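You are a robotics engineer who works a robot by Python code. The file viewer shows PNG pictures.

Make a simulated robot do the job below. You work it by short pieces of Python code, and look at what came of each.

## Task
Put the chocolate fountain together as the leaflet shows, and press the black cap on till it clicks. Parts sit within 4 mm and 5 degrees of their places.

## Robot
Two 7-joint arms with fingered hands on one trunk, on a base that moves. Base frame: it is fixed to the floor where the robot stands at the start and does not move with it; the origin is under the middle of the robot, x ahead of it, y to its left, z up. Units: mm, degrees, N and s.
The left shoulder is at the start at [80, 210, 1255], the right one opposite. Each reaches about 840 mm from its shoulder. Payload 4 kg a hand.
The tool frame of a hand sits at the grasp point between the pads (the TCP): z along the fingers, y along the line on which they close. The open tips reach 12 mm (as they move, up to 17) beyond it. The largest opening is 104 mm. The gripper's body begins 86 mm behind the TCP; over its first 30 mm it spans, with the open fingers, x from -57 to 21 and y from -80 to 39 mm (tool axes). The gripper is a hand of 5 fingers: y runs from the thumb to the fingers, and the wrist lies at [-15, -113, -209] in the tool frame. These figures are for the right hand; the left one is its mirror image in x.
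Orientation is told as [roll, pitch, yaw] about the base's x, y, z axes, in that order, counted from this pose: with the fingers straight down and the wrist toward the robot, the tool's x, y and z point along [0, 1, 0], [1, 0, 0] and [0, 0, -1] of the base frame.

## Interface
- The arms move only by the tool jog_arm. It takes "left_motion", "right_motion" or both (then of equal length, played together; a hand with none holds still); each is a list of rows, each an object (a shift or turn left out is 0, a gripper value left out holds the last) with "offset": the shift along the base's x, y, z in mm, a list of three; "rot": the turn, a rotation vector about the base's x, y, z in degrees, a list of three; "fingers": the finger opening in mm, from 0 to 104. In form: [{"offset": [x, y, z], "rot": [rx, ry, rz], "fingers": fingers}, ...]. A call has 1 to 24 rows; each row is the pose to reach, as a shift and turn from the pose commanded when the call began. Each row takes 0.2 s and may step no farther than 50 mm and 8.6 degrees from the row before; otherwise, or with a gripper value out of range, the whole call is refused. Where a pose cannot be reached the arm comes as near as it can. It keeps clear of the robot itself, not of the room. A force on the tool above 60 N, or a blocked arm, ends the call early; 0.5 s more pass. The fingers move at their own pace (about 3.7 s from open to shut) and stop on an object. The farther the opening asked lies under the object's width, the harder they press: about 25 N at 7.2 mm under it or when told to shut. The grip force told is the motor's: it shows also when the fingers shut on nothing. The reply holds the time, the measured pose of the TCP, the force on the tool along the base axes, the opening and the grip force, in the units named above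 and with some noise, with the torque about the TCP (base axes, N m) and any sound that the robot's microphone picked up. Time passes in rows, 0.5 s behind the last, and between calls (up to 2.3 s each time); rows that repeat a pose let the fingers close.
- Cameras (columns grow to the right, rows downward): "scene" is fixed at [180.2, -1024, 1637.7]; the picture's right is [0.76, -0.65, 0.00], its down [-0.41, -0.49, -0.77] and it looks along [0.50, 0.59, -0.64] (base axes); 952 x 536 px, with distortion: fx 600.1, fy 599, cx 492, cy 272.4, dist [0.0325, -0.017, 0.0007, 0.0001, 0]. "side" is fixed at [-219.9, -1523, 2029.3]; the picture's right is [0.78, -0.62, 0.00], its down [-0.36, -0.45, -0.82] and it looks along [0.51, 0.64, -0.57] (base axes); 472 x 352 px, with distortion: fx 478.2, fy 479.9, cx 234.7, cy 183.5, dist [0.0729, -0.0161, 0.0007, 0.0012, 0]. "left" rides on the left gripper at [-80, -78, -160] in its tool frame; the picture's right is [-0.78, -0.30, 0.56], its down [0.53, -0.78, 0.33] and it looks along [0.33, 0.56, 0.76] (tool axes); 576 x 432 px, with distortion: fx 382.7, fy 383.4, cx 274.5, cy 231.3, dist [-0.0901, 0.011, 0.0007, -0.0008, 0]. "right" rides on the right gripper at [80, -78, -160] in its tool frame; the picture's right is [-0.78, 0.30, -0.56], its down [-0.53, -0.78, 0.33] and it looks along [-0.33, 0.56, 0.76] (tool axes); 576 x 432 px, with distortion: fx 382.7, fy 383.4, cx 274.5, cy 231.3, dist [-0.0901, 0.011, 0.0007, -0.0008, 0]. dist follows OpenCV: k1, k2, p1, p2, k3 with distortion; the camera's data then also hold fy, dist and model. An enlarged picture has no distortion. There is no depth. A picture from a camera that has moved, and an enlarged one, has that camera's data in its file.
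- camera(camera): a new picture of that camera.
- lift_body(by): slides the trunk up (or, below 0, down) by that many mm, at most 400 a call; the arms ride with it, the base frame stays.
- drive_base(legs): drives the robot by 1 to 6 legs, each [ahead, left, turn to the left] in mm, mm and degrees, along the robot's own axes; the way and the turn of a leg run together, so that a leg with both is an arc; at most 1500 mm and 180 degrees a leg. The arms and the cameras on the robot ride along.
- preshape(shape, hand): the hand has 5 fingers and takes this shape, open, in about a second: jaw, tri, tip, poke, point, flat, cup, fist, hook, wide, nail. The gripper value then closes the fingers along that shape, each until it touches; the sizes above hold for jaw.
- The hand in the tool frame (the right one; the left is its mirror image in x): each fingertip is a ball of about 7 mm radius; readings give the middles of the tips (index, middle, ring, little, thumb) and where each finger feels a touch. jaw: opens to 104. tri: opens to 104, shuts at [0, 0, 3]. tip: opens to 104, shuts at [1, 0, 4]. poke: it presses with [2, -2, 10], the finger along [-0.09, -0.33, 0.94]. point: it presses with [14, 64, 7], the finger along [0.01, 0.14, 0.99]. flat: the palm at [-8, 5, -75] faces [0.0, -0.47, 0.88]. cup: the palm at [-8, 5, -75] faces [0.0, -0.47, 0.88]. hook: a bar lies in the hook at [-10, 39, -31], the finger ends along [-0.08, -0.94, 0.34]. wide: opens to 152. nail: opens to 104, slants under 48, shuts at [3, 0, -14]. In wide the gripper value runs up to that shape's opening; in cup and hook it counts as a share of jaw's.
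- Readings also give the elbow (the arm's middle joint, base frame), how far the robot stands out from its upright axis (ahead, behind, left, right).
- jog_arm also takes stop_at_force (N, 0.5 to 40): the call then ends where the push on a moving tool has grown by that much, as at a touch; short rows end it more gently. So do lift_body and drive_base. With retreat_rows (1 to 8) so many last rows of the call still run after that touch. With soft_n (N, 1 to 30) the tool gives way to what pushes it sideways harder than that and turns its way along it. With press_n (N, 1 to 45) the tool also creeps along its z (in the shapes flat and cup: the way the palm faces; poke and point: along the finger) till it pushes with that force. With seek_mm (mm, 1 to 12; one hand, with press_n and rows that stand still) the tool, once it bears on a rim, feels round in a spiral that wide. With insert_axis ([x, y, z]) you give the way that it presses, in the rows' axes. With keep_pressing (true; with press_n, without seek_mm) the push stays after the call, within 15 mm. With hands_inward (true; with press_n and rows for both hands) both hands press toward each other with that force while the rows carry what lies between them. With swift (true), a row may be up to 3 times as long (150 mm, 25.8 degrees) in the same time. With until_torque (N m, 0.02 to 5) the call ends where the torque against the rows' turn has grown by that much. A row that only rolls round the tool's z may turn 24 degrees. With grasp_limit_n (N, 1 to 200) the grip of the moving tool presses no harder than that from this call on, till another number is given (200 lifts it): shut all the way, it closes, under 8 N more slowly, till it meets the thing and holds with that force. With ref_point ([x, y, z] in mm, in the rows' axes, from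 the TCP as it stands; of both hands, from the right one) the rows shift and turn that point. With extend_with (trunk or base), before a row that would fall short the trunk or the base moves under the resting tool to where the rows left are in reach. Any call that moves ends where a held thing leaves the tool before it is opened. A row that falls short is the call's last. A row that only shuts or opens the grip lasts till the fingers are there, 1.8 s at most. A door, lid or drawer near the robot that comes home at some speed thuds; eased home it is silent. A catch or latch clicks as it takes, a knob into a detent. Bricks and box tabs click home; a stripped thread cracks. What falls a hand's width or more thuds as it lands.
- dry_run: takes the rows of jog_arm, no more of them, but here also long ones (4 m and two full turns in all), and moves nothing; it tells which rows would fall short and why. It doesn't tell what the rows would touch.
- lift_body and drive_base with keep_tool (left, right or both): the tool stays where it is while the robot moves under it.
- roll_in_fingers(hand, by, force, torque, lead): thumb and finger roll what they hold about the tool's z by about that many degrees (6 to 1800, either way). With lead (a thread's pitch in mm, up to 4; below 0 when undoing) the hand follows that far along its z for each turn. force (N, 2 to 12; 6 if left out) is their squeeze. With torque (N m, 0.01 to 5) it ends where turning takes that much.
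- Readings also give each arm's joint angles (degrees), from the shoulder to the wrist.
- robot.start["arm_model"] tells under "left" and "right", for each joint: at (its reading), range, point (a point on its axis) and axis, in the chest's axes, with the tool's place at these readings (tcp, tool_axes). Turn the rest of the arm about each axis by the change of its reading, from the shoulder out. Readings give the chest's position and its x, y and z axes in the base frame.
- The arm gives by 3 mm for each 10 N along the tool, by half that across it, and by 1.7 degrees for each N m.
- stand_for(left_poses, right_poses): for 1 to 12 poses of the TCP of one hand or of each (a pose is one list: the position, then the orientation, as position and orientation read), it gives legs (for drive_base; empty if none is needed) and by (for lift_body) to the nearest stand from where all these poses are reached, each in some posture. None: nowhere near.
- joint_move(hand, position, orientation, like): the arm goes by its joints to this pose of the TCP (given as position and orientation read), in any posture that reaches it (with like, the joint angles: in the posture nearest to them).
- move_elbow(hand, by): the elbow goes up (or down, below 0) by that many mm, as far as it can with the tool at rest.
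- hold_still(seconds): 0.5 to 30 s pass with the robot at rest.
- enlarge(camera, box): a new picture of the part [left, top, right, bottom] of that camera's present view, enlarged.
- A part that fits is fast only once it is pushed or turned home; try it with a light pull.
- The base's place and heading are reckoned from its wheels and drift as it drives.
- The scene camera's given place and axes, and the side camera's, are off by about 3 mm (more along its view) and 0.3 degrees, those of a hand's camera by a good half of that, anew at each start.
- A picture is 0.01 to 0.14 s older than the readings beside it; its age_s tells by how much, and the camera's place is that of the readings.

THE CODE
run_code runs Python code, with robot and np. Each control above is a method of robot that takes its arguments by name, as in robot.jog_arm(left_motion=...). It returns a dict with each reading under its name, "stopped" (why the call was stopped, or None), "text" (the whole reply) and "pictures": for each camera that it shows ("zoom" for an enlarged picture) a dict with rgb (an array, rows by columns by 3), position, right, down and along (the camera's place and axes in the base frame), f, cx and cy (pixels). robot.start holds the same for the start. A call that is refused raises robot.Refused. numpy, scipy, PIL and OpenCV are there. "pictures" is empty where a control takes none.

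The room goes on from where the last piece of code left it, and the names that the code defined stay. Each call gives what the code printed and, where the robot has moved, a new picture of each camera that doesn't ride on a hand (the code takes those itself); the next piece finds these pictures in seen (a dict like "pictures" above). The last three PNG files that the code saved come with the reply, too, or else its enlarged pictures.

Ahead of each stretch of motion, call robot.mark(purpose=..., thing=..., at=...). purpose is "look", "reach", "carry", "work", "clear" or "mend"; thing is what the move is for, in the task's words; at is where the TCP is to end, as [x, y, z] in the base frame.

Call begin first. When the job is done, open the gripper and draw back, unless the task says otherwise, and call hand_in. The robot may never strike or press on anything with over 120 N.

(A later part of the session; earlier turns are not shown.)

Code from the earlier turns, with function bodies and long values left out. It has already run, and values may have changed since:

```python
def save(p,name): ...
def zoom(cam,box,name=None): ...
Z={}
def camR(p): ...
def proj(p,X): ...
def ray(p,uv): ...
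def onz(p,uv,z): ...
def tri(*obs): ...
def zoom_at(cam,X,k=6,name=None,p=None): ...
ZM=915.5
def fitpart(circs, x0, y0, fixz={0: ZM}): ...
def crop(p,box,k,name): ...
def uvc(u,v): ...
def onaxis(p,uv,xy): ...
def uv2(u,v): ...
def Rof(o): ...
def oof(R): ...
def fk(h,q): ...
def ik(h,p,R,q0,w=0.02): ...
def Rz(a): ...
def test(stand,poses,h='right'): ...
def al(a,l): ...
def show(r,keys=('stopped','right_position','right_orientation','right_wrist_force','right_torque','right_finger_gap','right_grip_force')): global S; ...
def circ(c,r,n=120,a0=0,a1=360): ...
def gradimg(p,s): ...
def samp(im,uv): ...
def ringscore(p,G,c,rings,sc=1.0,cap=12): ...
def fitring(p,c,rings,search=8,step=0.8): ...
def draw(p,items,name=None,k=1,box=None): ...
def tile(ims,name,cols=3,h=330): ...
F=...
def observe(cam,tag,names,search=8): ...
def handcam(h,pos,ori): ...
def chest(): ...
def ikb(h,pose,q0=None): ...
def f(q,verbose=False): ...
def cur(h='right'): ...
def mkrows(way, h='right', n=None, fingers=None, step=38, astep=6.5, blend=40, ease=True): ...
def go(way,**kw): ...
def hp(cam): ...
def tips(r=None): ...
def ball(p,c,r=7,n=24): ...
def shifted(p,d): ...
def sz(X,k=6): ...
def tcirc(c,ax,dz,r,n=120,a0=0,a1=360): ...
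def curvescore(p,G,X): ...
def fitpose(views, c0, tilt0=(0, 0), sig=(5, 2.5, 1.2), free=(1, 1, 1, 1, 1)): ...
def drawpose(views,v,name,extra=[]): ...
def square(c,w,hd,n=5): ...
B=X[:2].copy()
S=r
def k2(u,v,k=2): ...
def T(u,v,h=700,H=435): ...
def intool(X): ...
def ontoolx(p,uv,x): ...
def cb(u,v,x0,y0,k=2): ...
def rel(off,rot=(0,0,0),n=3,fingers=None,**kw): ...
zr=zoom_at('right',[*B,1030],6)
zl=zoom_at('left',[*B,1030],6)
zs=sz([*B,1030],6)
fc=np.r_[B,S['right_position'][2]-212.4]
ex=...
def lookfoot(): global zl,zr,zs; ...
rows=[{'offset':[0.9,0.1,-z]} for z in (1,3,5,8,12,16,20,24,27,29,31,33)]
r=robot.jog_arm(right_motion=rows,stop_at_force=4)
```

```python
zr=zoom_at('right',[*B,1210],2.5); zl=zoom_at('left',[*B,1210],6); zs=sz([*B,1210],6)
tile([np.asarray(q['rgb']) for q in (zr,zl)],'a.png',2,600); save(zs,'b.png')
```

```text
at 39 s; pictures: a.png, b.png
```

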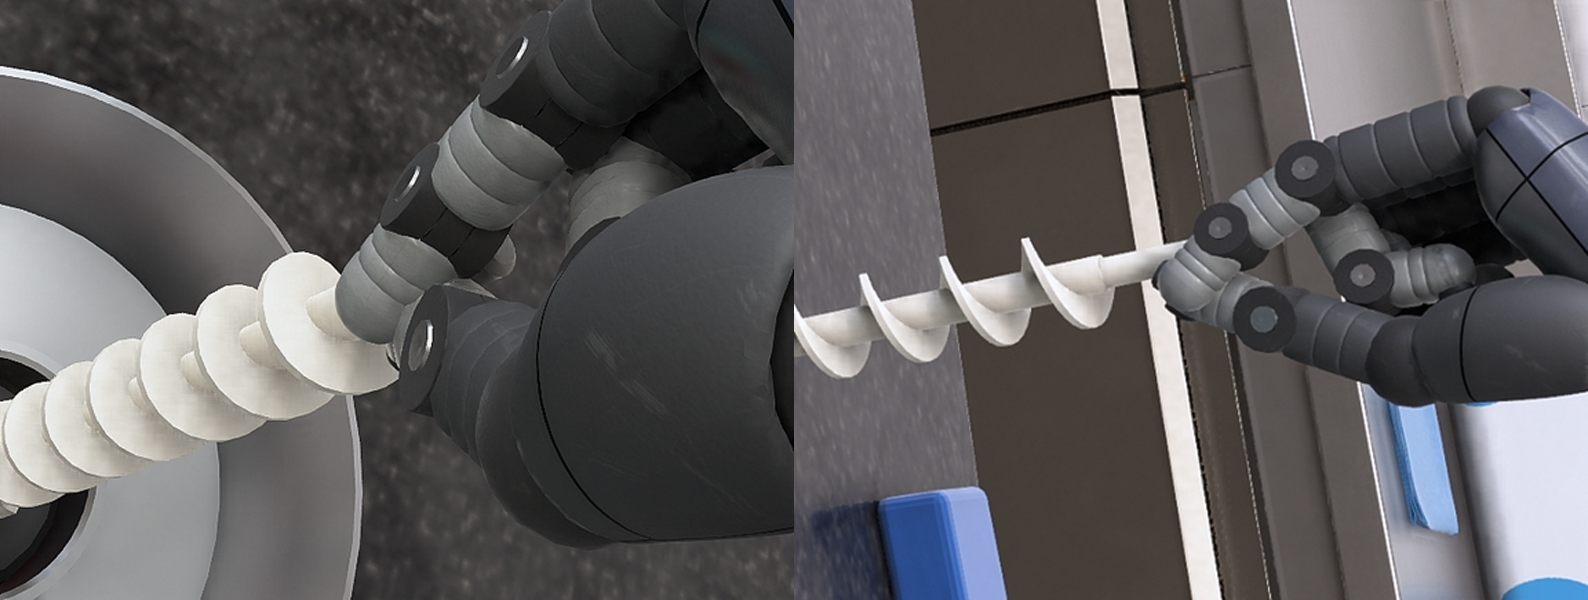

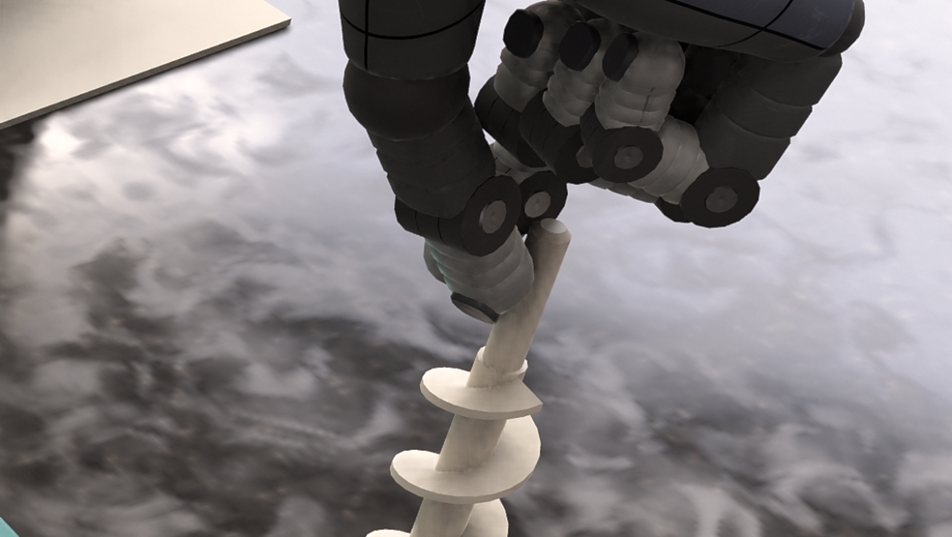

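```python
robot.mark(purpose='clear',thing='auger',at=[*B,1265])
p=np.array(S['right_position'])
rows=[{'fingers':34}]+mkrows([([p[0],p[1],1262],None),([800,-680,1262],[0,0,-18])],fingers=50,step=25,blend=15)
r=robot.jog_arm(right_motion=rows,grasp_limit_n=200); show(r)
robot.mark(purpose='reach',thing='tower',at=[889,-484,1101])
r=robot.preshape(shape='tri',hand='right'); S=r
r=go([([880,-505,1190],[0,0,-18]),([889,-484,1148],[0,0,-18])],fingers=60,step=28)
TW=np.array([889.3,-483.8])
zr=zoom_at('right',[*TW,1115],2.5); c,sc,s=fitring(zr,[*TW,1115.3],[(0,15)],4); print(c,sc,s)
a=draw(zr,[circ(c,15*sc,24)]+[(ball(zr,t),(0,255,0)) for t in tips()[[0,1,4]]])
zl=zoom_at('left',[*B,1210],6); zs=sz([*B,1210],6); ex=[circ([*B,1221.5],4,12)]
Z['sTip']=zs;Z['lTip']=zl
tile([a,draw(zl,ex)],'a.png',2,600); draw(zs,ex,'b.png')
```

```text
time: 42.3
right_position: [799.7, -682.8, 1259.7]
right_orientation: [-0.1, -0.2, -18.0]
right_wrist_force: [-0.8, 0.1, -1.0]
right_torque: [-0.02, 0.0, 0.0]
right_finger_gap: 47.8
right_grip_force: 0.0
right_shape: tip
right_fingertips: [[0.2, 33.0, 4.4], [-7.3, -4.2, -47.2], [-25.8, -7.3, -54.7], [-36.5, -7.8, -62.0], [0.3, -33.6, 3.0]]
right_joint angles: [30.2, 84.0, -46.8, 61.9, 48.0, -87.8, 16.9]
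right_elbow: [440.6, -686.6, 1298.9]
right joints allow a turn about the tool's z of: [90.0, -70.0]
robot x, y, heading: [241.8, -233.7, -18.0]
time: 46.4
right_position: [891.2, -483.7, 1149.0]
right_orientation: [-0.2, 0.0, -18.1]
right_wrist_force: [-0.1, 0.4, -0.9]
right_torque: [0.01, -0.03, 0.01]
right_finger_gap: 59.4
right_grip_force: 0.1
right_shape: tri
right_fingertips: [[8.3, 37.3, 4.0], [-9.3, 37.2, 4.0], [-25.8, -7.3, -54.7], [-35.8, -8.0, -61.4], [-0.1, -38.0, 3.2]]
right_joint angles: [4.1, 77.4, -57.3, 51.7, 35.4, -77.0, 38.7]
right_elbow: [514.4, -582.2, 1265.9]
right joints allow a turn about the tool's z of: [50.0, -70.0]
robot x, y, heading: [241.8, -233.7, -18.0]
[ 887.51 -484.25 1115.3 ] 0.9928547290259416 2.941715479343834
at 46 s; pictures: scene, side, a.png, b.png
```

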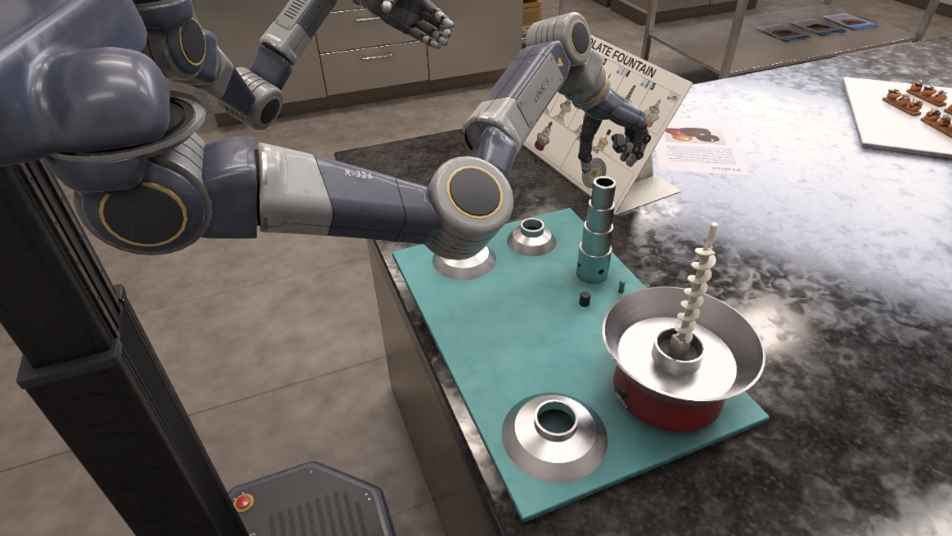

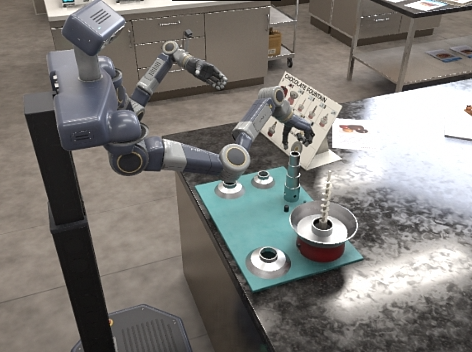

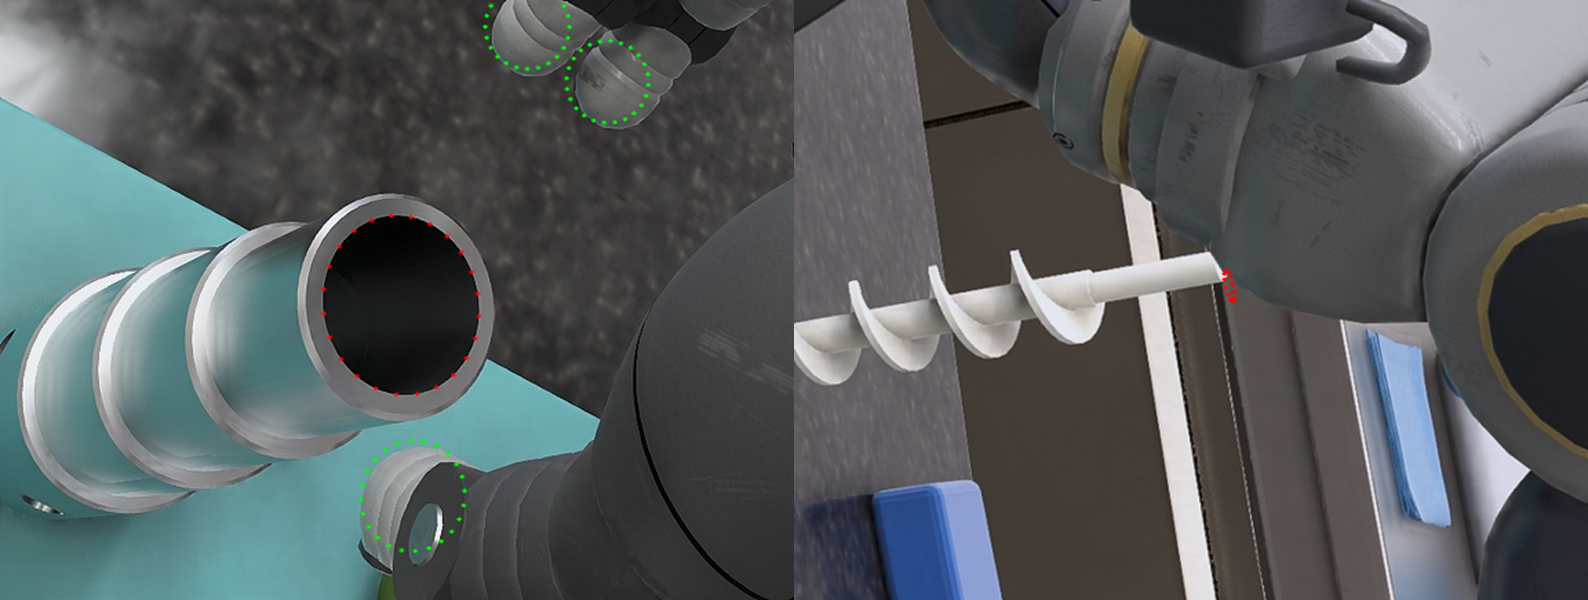

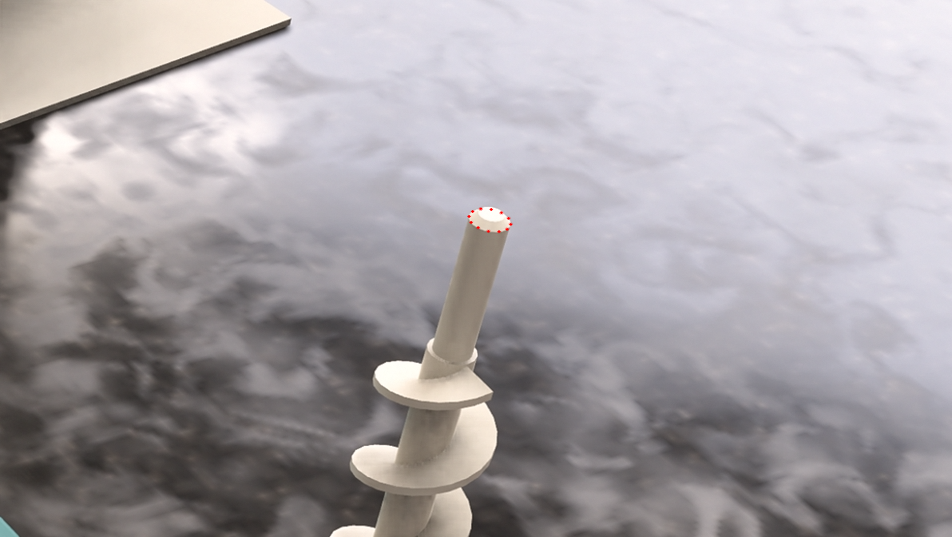

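```python
rows=mkrows([([887.3,-483.8,1102],[0,0,-18])],step=20,fingers=54)
rows.append(dict(rows[-1],fingers=48)); rows.append(dict(rows[-1],fingers=18))
r=robot.jog_arm(right_motion=rows); show(r); TOFF=S['right_position'][2]-ZM
robot.mark(purpose='carry',thing='tower',at=[*B,997.5+TOFF])
p=np.array(S['right_position'])
if S['right_grip_force']>12:
    r=go([([p[0],p[1]-3,1200],None)],step=25)
p=np.array(S['right_position'])
zs=sz(p-[0,0,90],3.5); zr=zoom_at('right',p-[0,0,40],2); zl=zoom_at('left',p-[0,0,90],3)
TR=[(0,29.7),(63.4,29.5),(110.8,25.6),(156.3,22),(199,19),(199.8,15)]
ex=[circ(p+[0.7,-0.2,dz-TOFF],r_,30) for dz,r_ in TR]
tile([draw(zr,ex),draw(zl,ex)],'a.png',2,600); draw(zs,ex,'b.png')
```

```text
time: 49.0
right_position: [886.7, -484.9, 1101.5]
right_orientation: [0.1, -0.1, -17.7]
right_wrist_force: [0.3, -0.7, -0.1]
right_mean force: [0.13, -0.23, 0.49]
right_torque: [0.01, -0.01, -0.02]
right_finger_gap: 31.4
right_grip_force: 25.0
right_shape: tri
right_fingertips: [[9.0, 24.9, 4.6], [-9.4, 24.3, 3.7], [-24.9, -7.0, -60.5], [-35.9, -8.2, -65.8], [-0.2, -19.7, 2.4]]
right_touch: [[7.7, 20.9, 4.4], [-8.8, 19.0, 3.4], -, -, [1.0, -14.7, 2.1]]
right_joint angles: [5.5, 71.6, -58.4, 53.4, 32.7, -72.7, 39.7]
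right_elbow: [504.3, -584.1, 1239.4]
right joints allow a turn about the tool's z of: [60.0, -70.0]
robot x, y, heading: [241.8, -233.7, -18.0]
time: 50.5
right_position: [885.9, -487.6, 1201.5]
right_orientation: [0.3, 0.1, -17.6]
right_wrist_force: [-0.1, 0.4, -3.2]
right_torque: [-0.04, -0.01, 0.01]
right_finger_gap: 29.6
right_grip_force: 25.0
right_shape: tri
right_fingertips: [[8.5, 25.2, 3.0], [-9.2, 22.9, 2.7], [-25.3, -5.6, -64.3], [-37.3, -5.9, -70.3], [-0.2, -19.7, 2.4]]
right_touch: [[8.2, 20.5, 3.9], [-7.9, 18.4, 3.0], -, -, [1.4, -16.4, 2.2]]
right_joint angles: [4.3, 82.3, -54.2, 51.9, 37.7, -82.0, 36.2]
right_elbow: [519.0, -584.6, 1291.0]
right joints allow a turn about the tool's z of: [50.0, -70.0]
robot x, y, heading: [241.8, -233.7, -18.0]
at 51 s; pictures: scene, side, a.png, b.png
```

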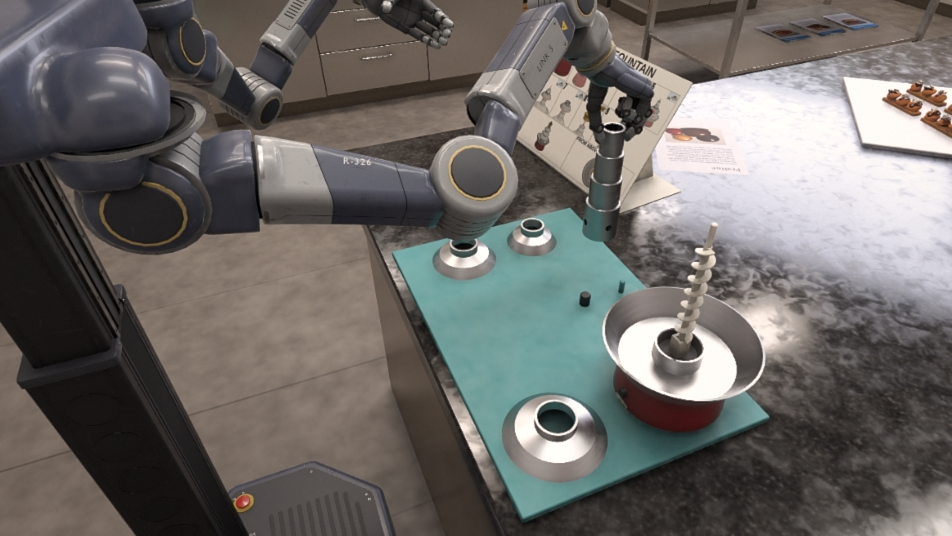

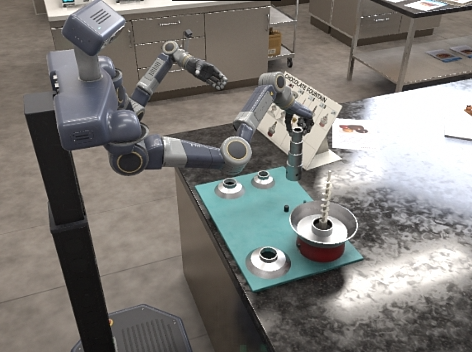

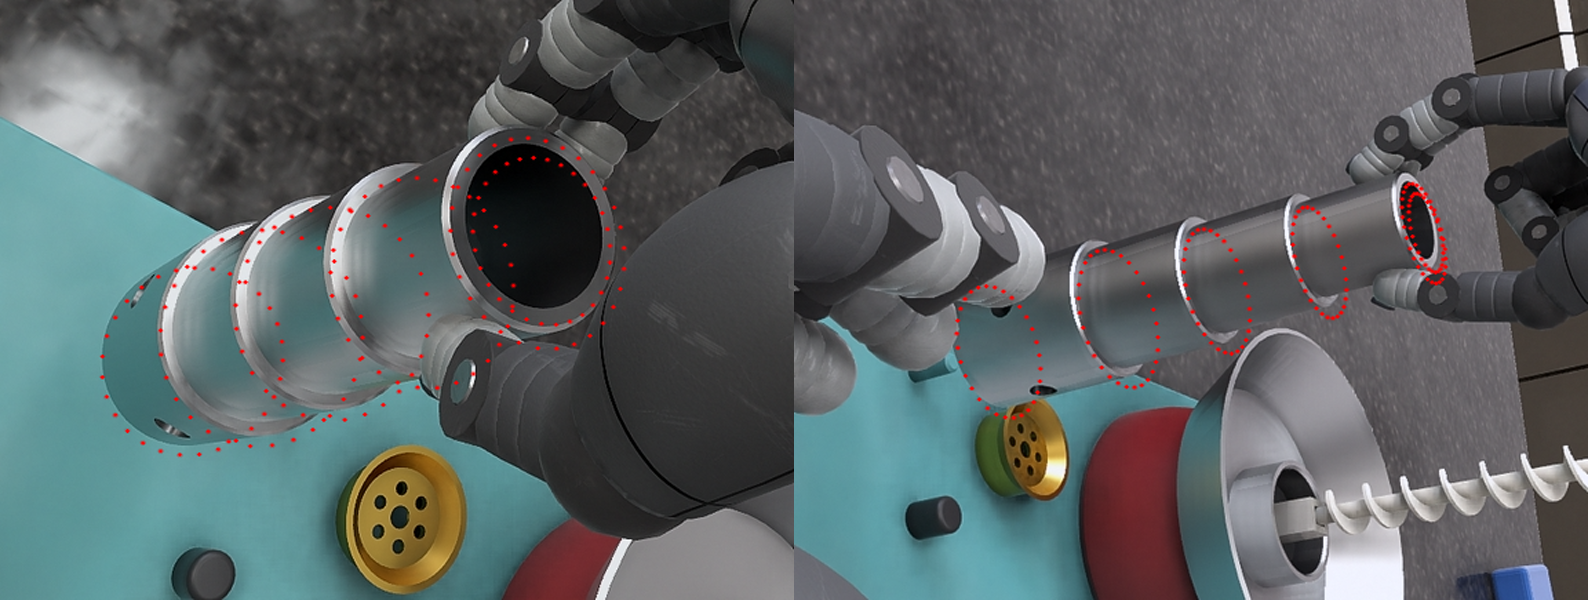

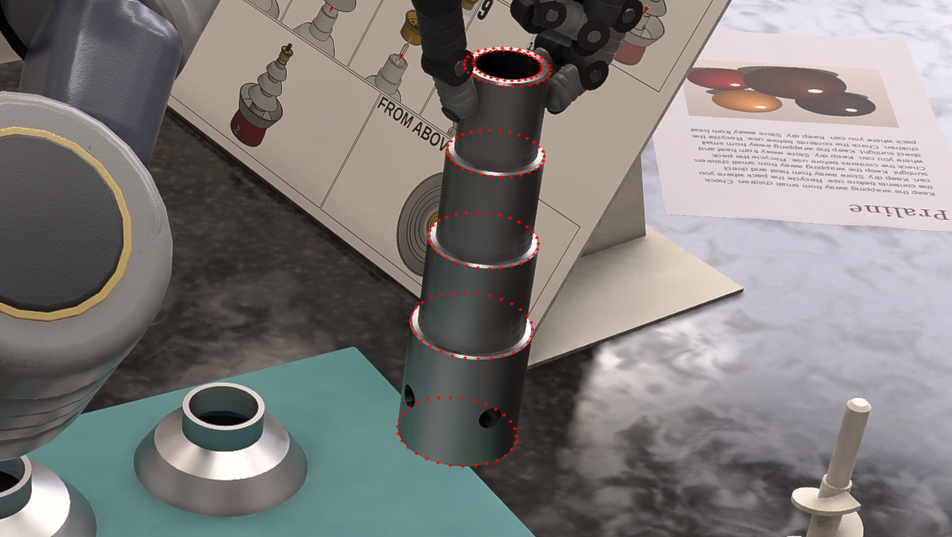

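```python
t=B-[1.8,0.5]
way=[([860,-560,1390],None),([*(t+[15,35]),1432],None),([*t,1430],None),([*t,1416],None)]
d=robot.dry_run(right_motion=mkrows(way,step=25)); print(d['text'].split('\n')[0])
if 'every row' in d['text']:
    r=go(way,step=25)
def looktower():
    global zs,zr,zl
    p=np.array(S['right_position']); zb=p[2]-TOFF
    zs=sz([*B,zb+60],2.6); zr=zoom_at('right',p-[0,0,40],2); zl=zoom_at('left',[*B,zb+70],4)
    zl=shifted(zl,[-4.5,0,3.5])
    ex=[circ([*B,zb+dz],r_,30) for dz,r_ in TR]+[(circ([*B,1221.5],4,12),(0,255,0))]
    tile([draw(zr,ex,k=2),draw(zl,ex,k=2)],'a.png',2,700); draw(zs,ex,'b.png',k=2,box=[250,0,750,537])
looktower()
```

```text
every row is in reach
time: 55.5
right_position: [770.6, -743.8, 1414.8]
right_orientation: [0.3, 0.1, -17.6]
right_wrist_force: [-1.0, 0.1, -2.4]
right_torque: [-0.01, 0.01, 0.01]
right_finger_gap: 29.5
right_grip_force: 24.9
right_shape: tri
right_fingertips: [[8.8, 24.6, 3.9], [-9.3, 24.3, 4.1], [-25.3, -3.7, -66.1], [-37.3, -5.9, -70.3], [-1.2, -19.5, 2.0]]
right_touch: [[6.7, 20.2, 3.4], [-8.0, 18.8, 4.3], -, -, [0.3, -16.1, 2.3]]
right_joint angles: [28.4, 106.9, -38.1, 35.6, 53.0, -95.4, 0.5]
right_elbow: [444.8, -675.8, 1416.7]
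right joints allow a turn about the tool's z of: [50.0, -10.0]
robot x, y, heading: [241.8, -233.7, -18.0]
at 56 s; pictures: scene, side, a.png, b.png
```

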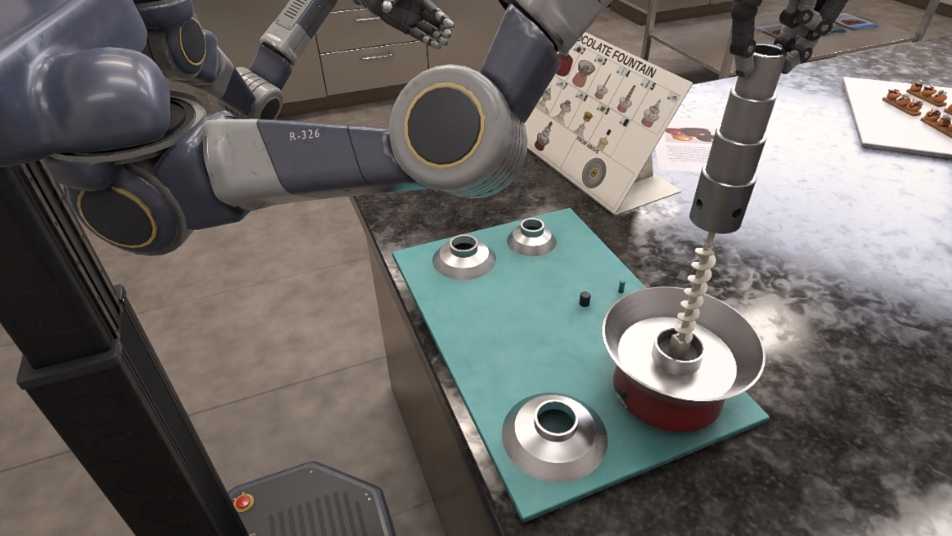

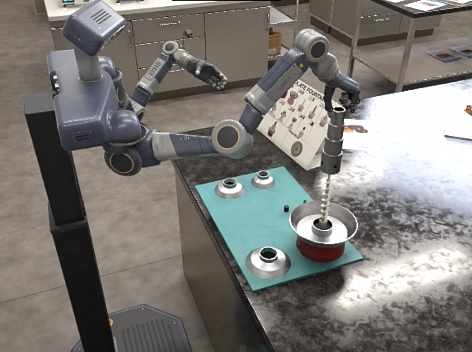

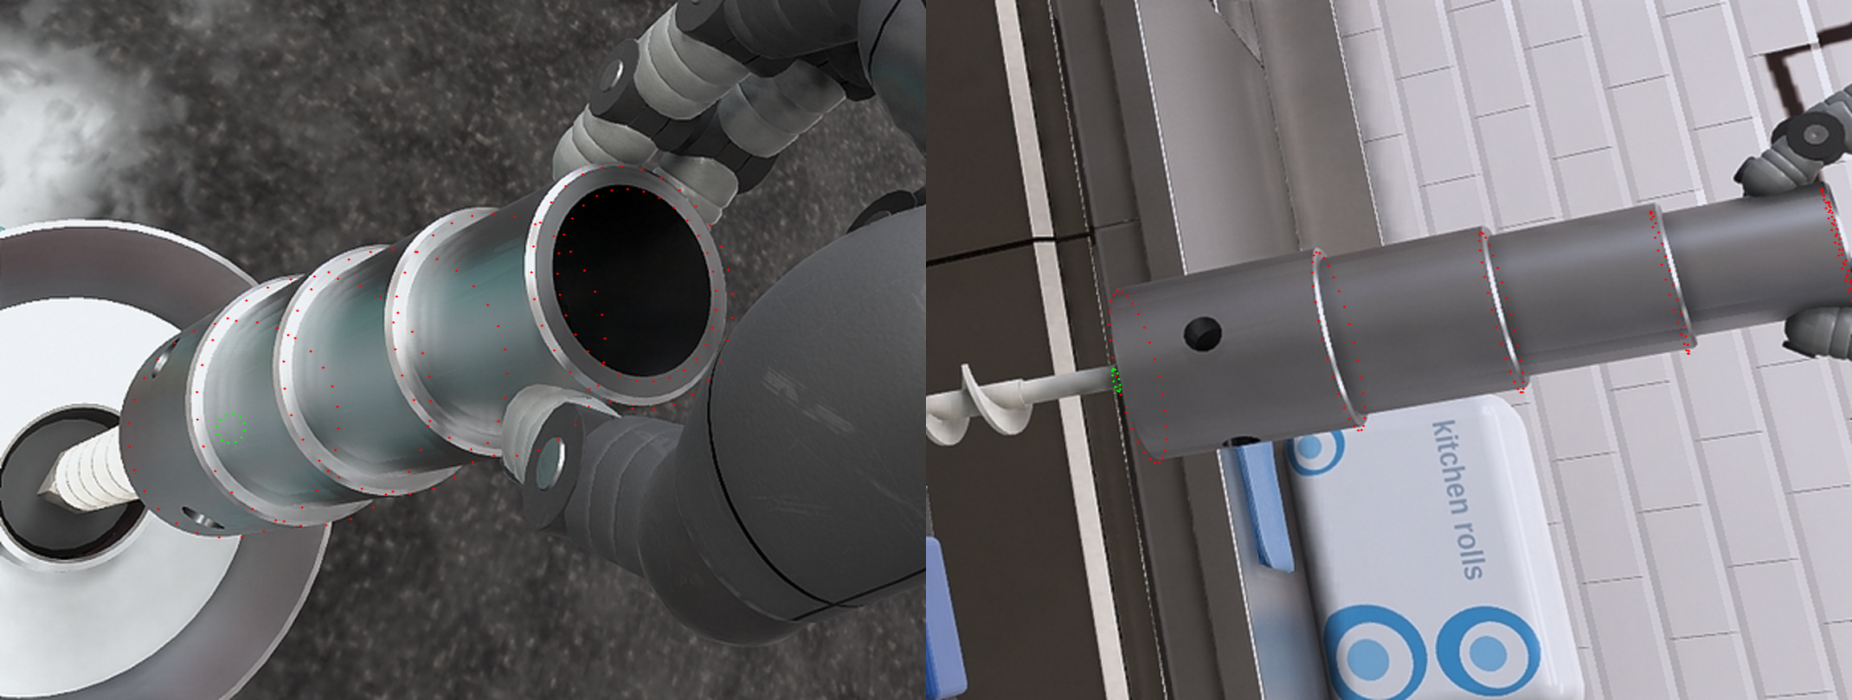

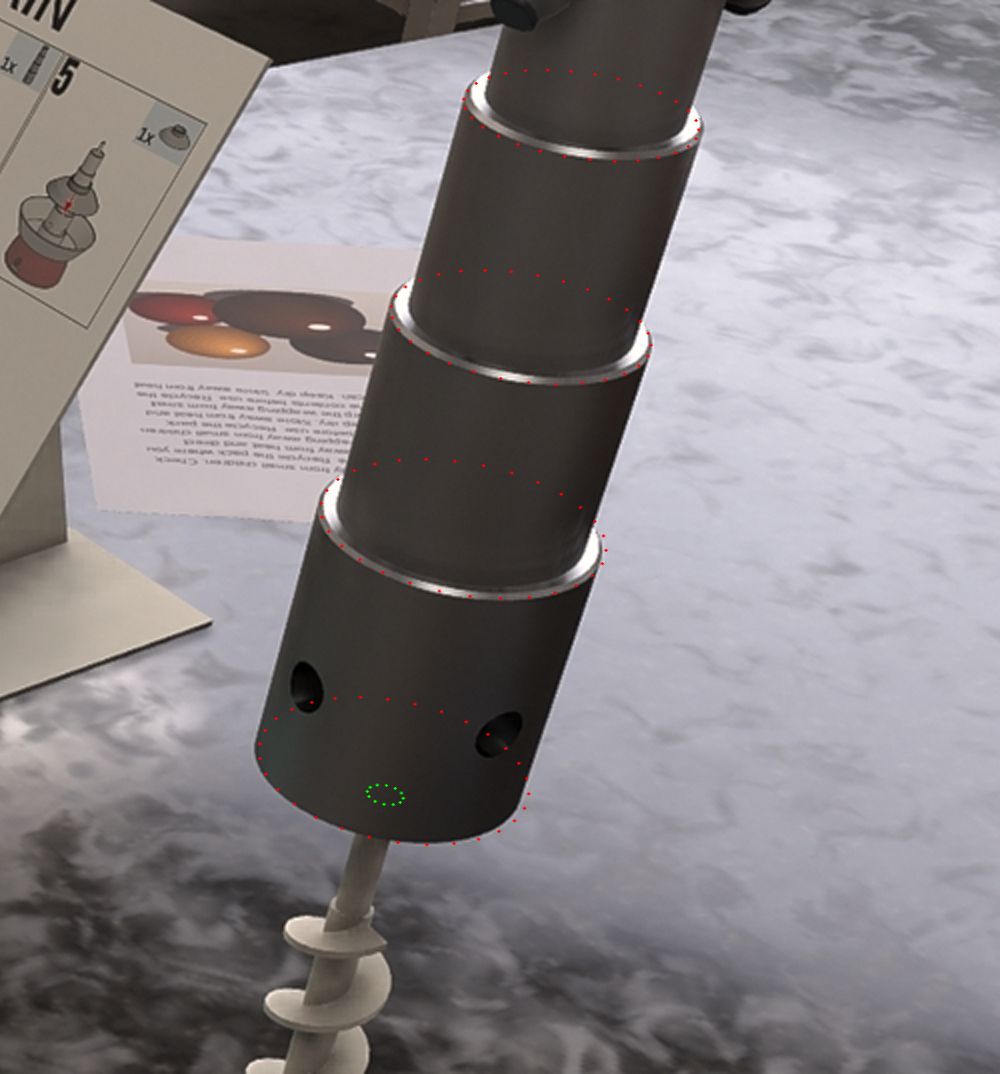

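```python
rows=[{'offset':[-0.7,-1.0,-float(z)]} for z in np.linspace(10,208,22)]
r=robot.jog_arm(right_motion=rows,stop_at_force=4); show(r); looktower()
```

```text
time: 64.3
right_position: [768.5, -748.0, 1207.5]
right_orientation: [0.3, 0.1, -17.6]
right_wrist_force: [0.0, -0.4, -2.7]
right_torque: [-0.02, 0.01, 0.01]
right_finger_gap: 29.5
right_grip_force: 25.0
right_shape: tri
right_fingertips: [[8.8, 24.6, 3.9], [-9.1, 23.4, 3.9], [-25.3, -3.7, -66.1], [-37.3, -5.9, -70.3], [-0.1, -20.1, 2.3]]
right_touch: [[7.3, 19.8, 3.3], [-7.6, 18.7, 4.4], -, -, [0.4, -16.1, 1.9]]
right_joint angles: [38.0, 75.5, -44.4, 64.0, 46.9, -84.0, 7.7]
right_elbow: [399.9, -701.6, 1253.9]
right joints allow a turn about the tool's z of: [100.0, -60.0]
robot x, y, heading: [241.8, -233.7, -18.0]
at 64 s; pictures: scene, side, a.png, b.png
```

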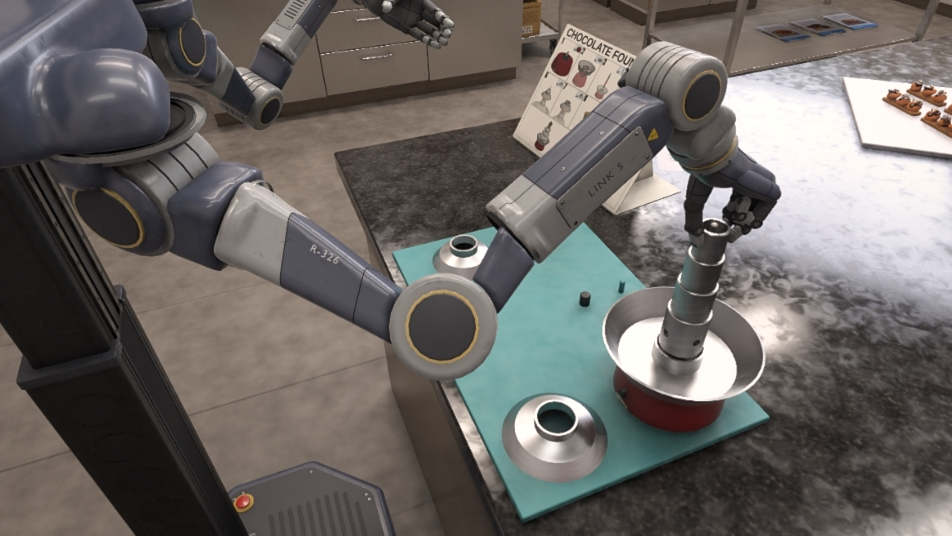

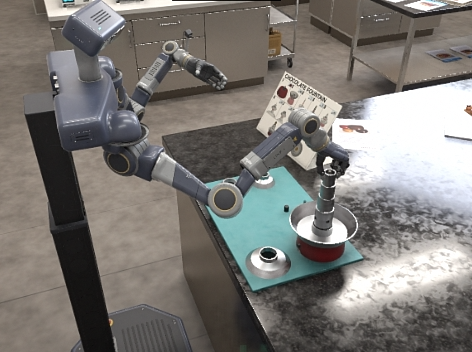

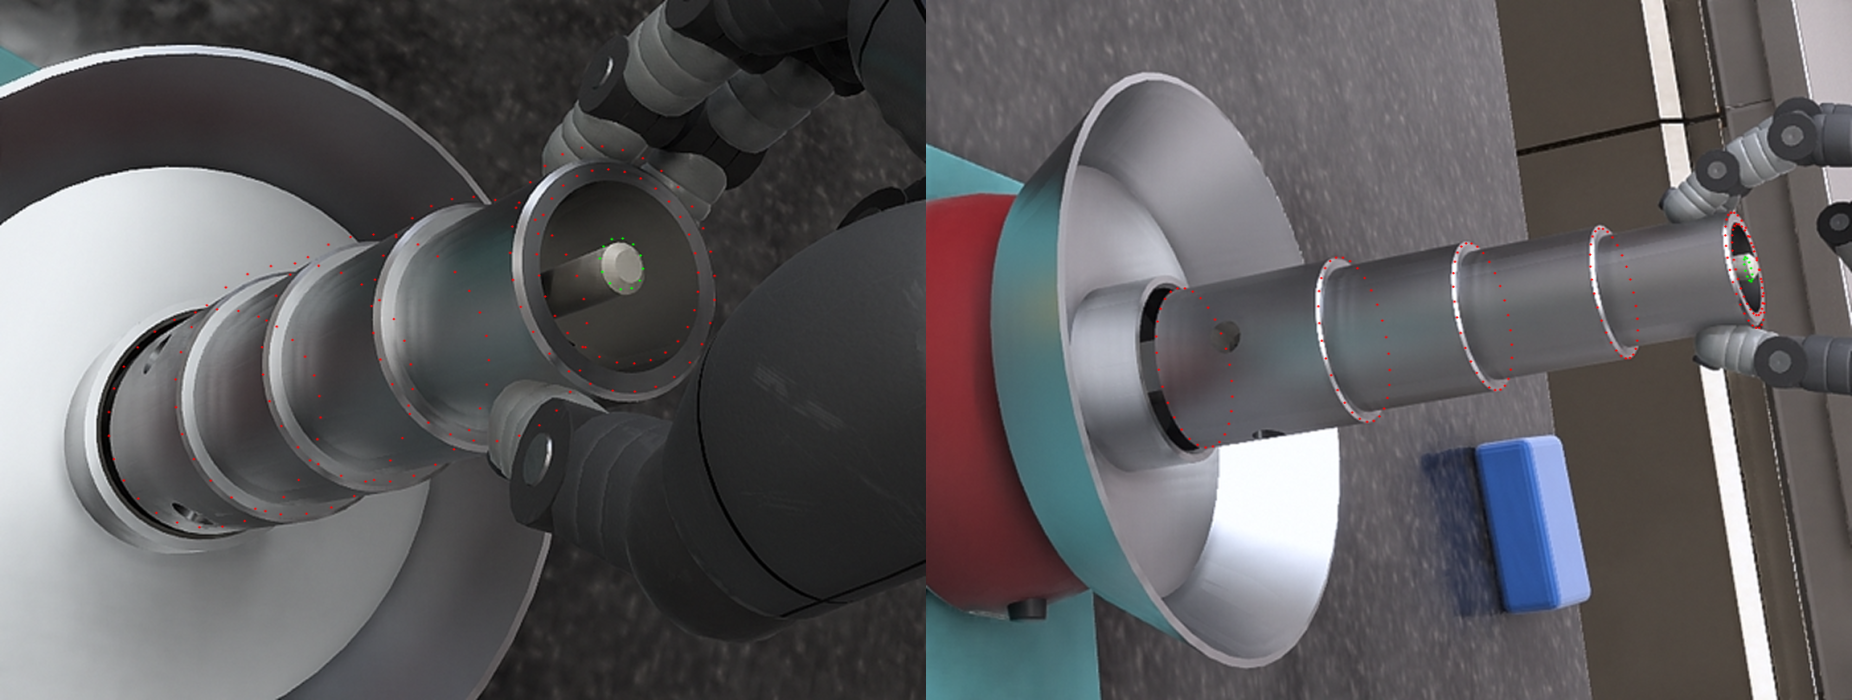

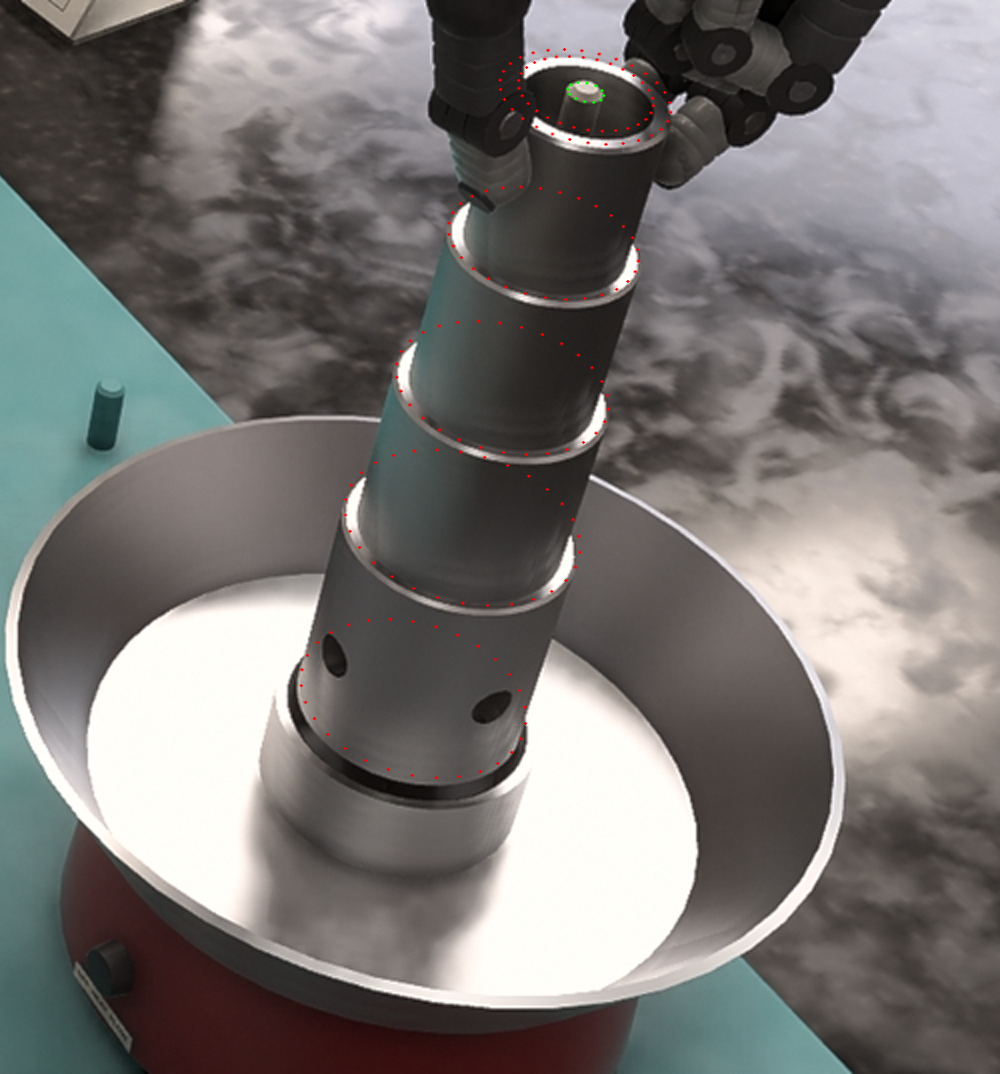

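```python
rows=[{'offset':[0.5,0.7,-float(z)]} for z in (2,5,8,11,15,19,22,24,26,28,30)]
r=robot.jog_arm(right_motion=rows,stop_at_force=8); show(r); print('bottom z',S['right_position'][2]-TOFF)
```

```text
time: 67.2
right_position: [767.5, -744.7, 1183.9]
right_orientation: [0.3, 0.1, -17.6]
right_wrist_force: [-0.2, -0.5, 0.5]
right_torque: [-0.02, -0.04, 0.02]
right_finger_gap: 30.0
right_grip_force: 25.2
right_shape: tri
right_fingertips: [[8.8, 24.6, 3.9], [-8.6, 22.7, 2.9], [-25.3, -3.7, -66.1], [-37.3, -5.9, -70.3], [-0.1, -20.1, 2.3]]
right_touch: [[7.4, 19.6, 4.7], [-7.0, 19.2, 3.2], -, -, [1.8, -16.2, 2.1]]
right_joint angles: [38.3, 72.5, -45.0, 64.8, 45.4, -82.1, 7.5]
right_elbow: [397.3, -700.0, 1238.8]
right joints allow a turn about the tool's z of: [100.0, -60.0]
robot x, y, heading: [241.8, -233.7, -18.0]
stopped in row 11 (right hand): the force on the tool changed by as much as was asked; the commanded pose now lies on the row's line, as far along as the tool got
bottom z 997.9000000000001
at 67 s; pictures: scene, side
```

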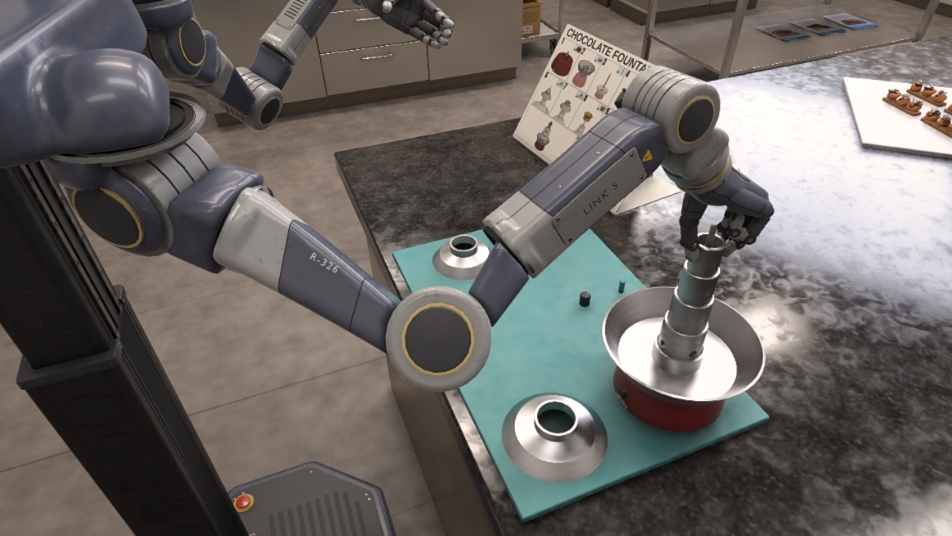

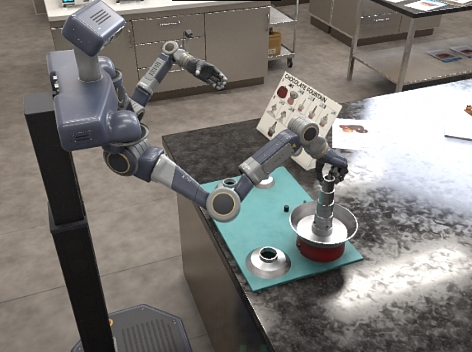

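```python
OT=[55,0,-60]
BIG=np.array([581.8,-692.8])
p=np.array(S['right_position'])
way=[([p[0],p[1],1262],None),([690,-730,1250],[12,0,-27]),([*(BIG+[5,-2]),1060],[52,0,-58]),([*BIG,1000],OT)]
rows=[{'fingers':56}]+mkrows(way,fingers=70,step=30,blend=20)
d=robot.dry_run(right_motion=rows); print(len(rows),d['text'].split('\n')[0])
for pose in ([*BIG,952]+OT,[*B,1275]+OT,[*B,1072]+OT): print([np.round(a) for a in ikb('right',pose)])
if 'every row' in d['text']:
    robot.mark(purpose='clear',thing='tower',at=[*B,1262])
    r=robot.jog_arm(right_motion=[{'fingers':56}]+mkrows([([p[0],p[1],1255],None)],fingers=70,step=30)); S=r; print(r['stopped'])
    robot.mark(purpose='reach',thing='big tier',at=[*BIG,952])
    r=robot.preshape(shape='tip',hand='right'); S=r
    r=go([([690,-730,1255],[12,0,-27])]+way[2:],fingers=80,step=30)
    zr=zoom_at('right',[*BIG,955],1.5); c,sc,s=fitring(zr,[*BIG,955.5],F['big'][1],4); print(c,sc,s)
    draw(zr,[circ(c,30.1*sc,24)]+[(ball(zr,t),(0,255,0)) for t in tips()[[0,1,4]]],'a.png',k=2)
    zs=sz([*B,1110],2.6); ex=[circ([*B,997.7+dz],r_,30) for dz,r_ in TR]+[(circ([*B,1221.5],4,12),(0,255,0))]; draw(zs,ex,'b.png',k=2,box=[250,0,750,537])
```

```text
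17 every row is in reach
[array([ 45.,  -4.,   0.,  93.,  57., -55.,  -3.]), np.float64(0.0), np.float64(54.0), array([ 233., -417., 1046.]), array([ 369., -684., 1060.])]
[array([ 44.,  57., -30.,  84.,  42., -70.,  61.]), np.float64(0.0), np.float64(45.0), array([ 357., -675., 1168.]), array([ 558., -737., 1383.])]
[array([ 48.,  34., -36.,  76.,  42., -45.,  43.]), np.float64(0.0), np.float64(59.0), array([ 306., -602., 1087.]), array([ 558., -737., 1180.])]
None
time: 74.7
right_position: [582.1, -693.0, 998.7]
right_orientation: [54.8, 0.0, -60.0]
right_wrist_force: [-0.1, 0.3, -0.5]
right_torque: [0.01, 0.01, -0.01]
right_finger_gap: 81.9
right_grip_force: 0.0
right_shape: tip
right_fingertips: [[-0.1, 47.2, 3.8], [-8.6, -3.3, -47.3], [-24.9, -7.7, -55.0], [-36.8, -8.3, -60.7], [-0.2, -48.0, 2.8]]
right_joint angles: [73.5, -4.1, -26.7, 101.9, 51.0, -61.9, 4.3]
right_elbow: [245.2, -417.7, 1045.0]
right joints allow a turn about the tool's z of: [150.0, -180.0]
robot x, y, heading: [241.8, -233.7, -18.0]
[ 579.6  -691.02  955.5 ] 0.9580418165691073 1.2088400462957507
at 75 s; pictures: scene, side, a.png, b.png
```

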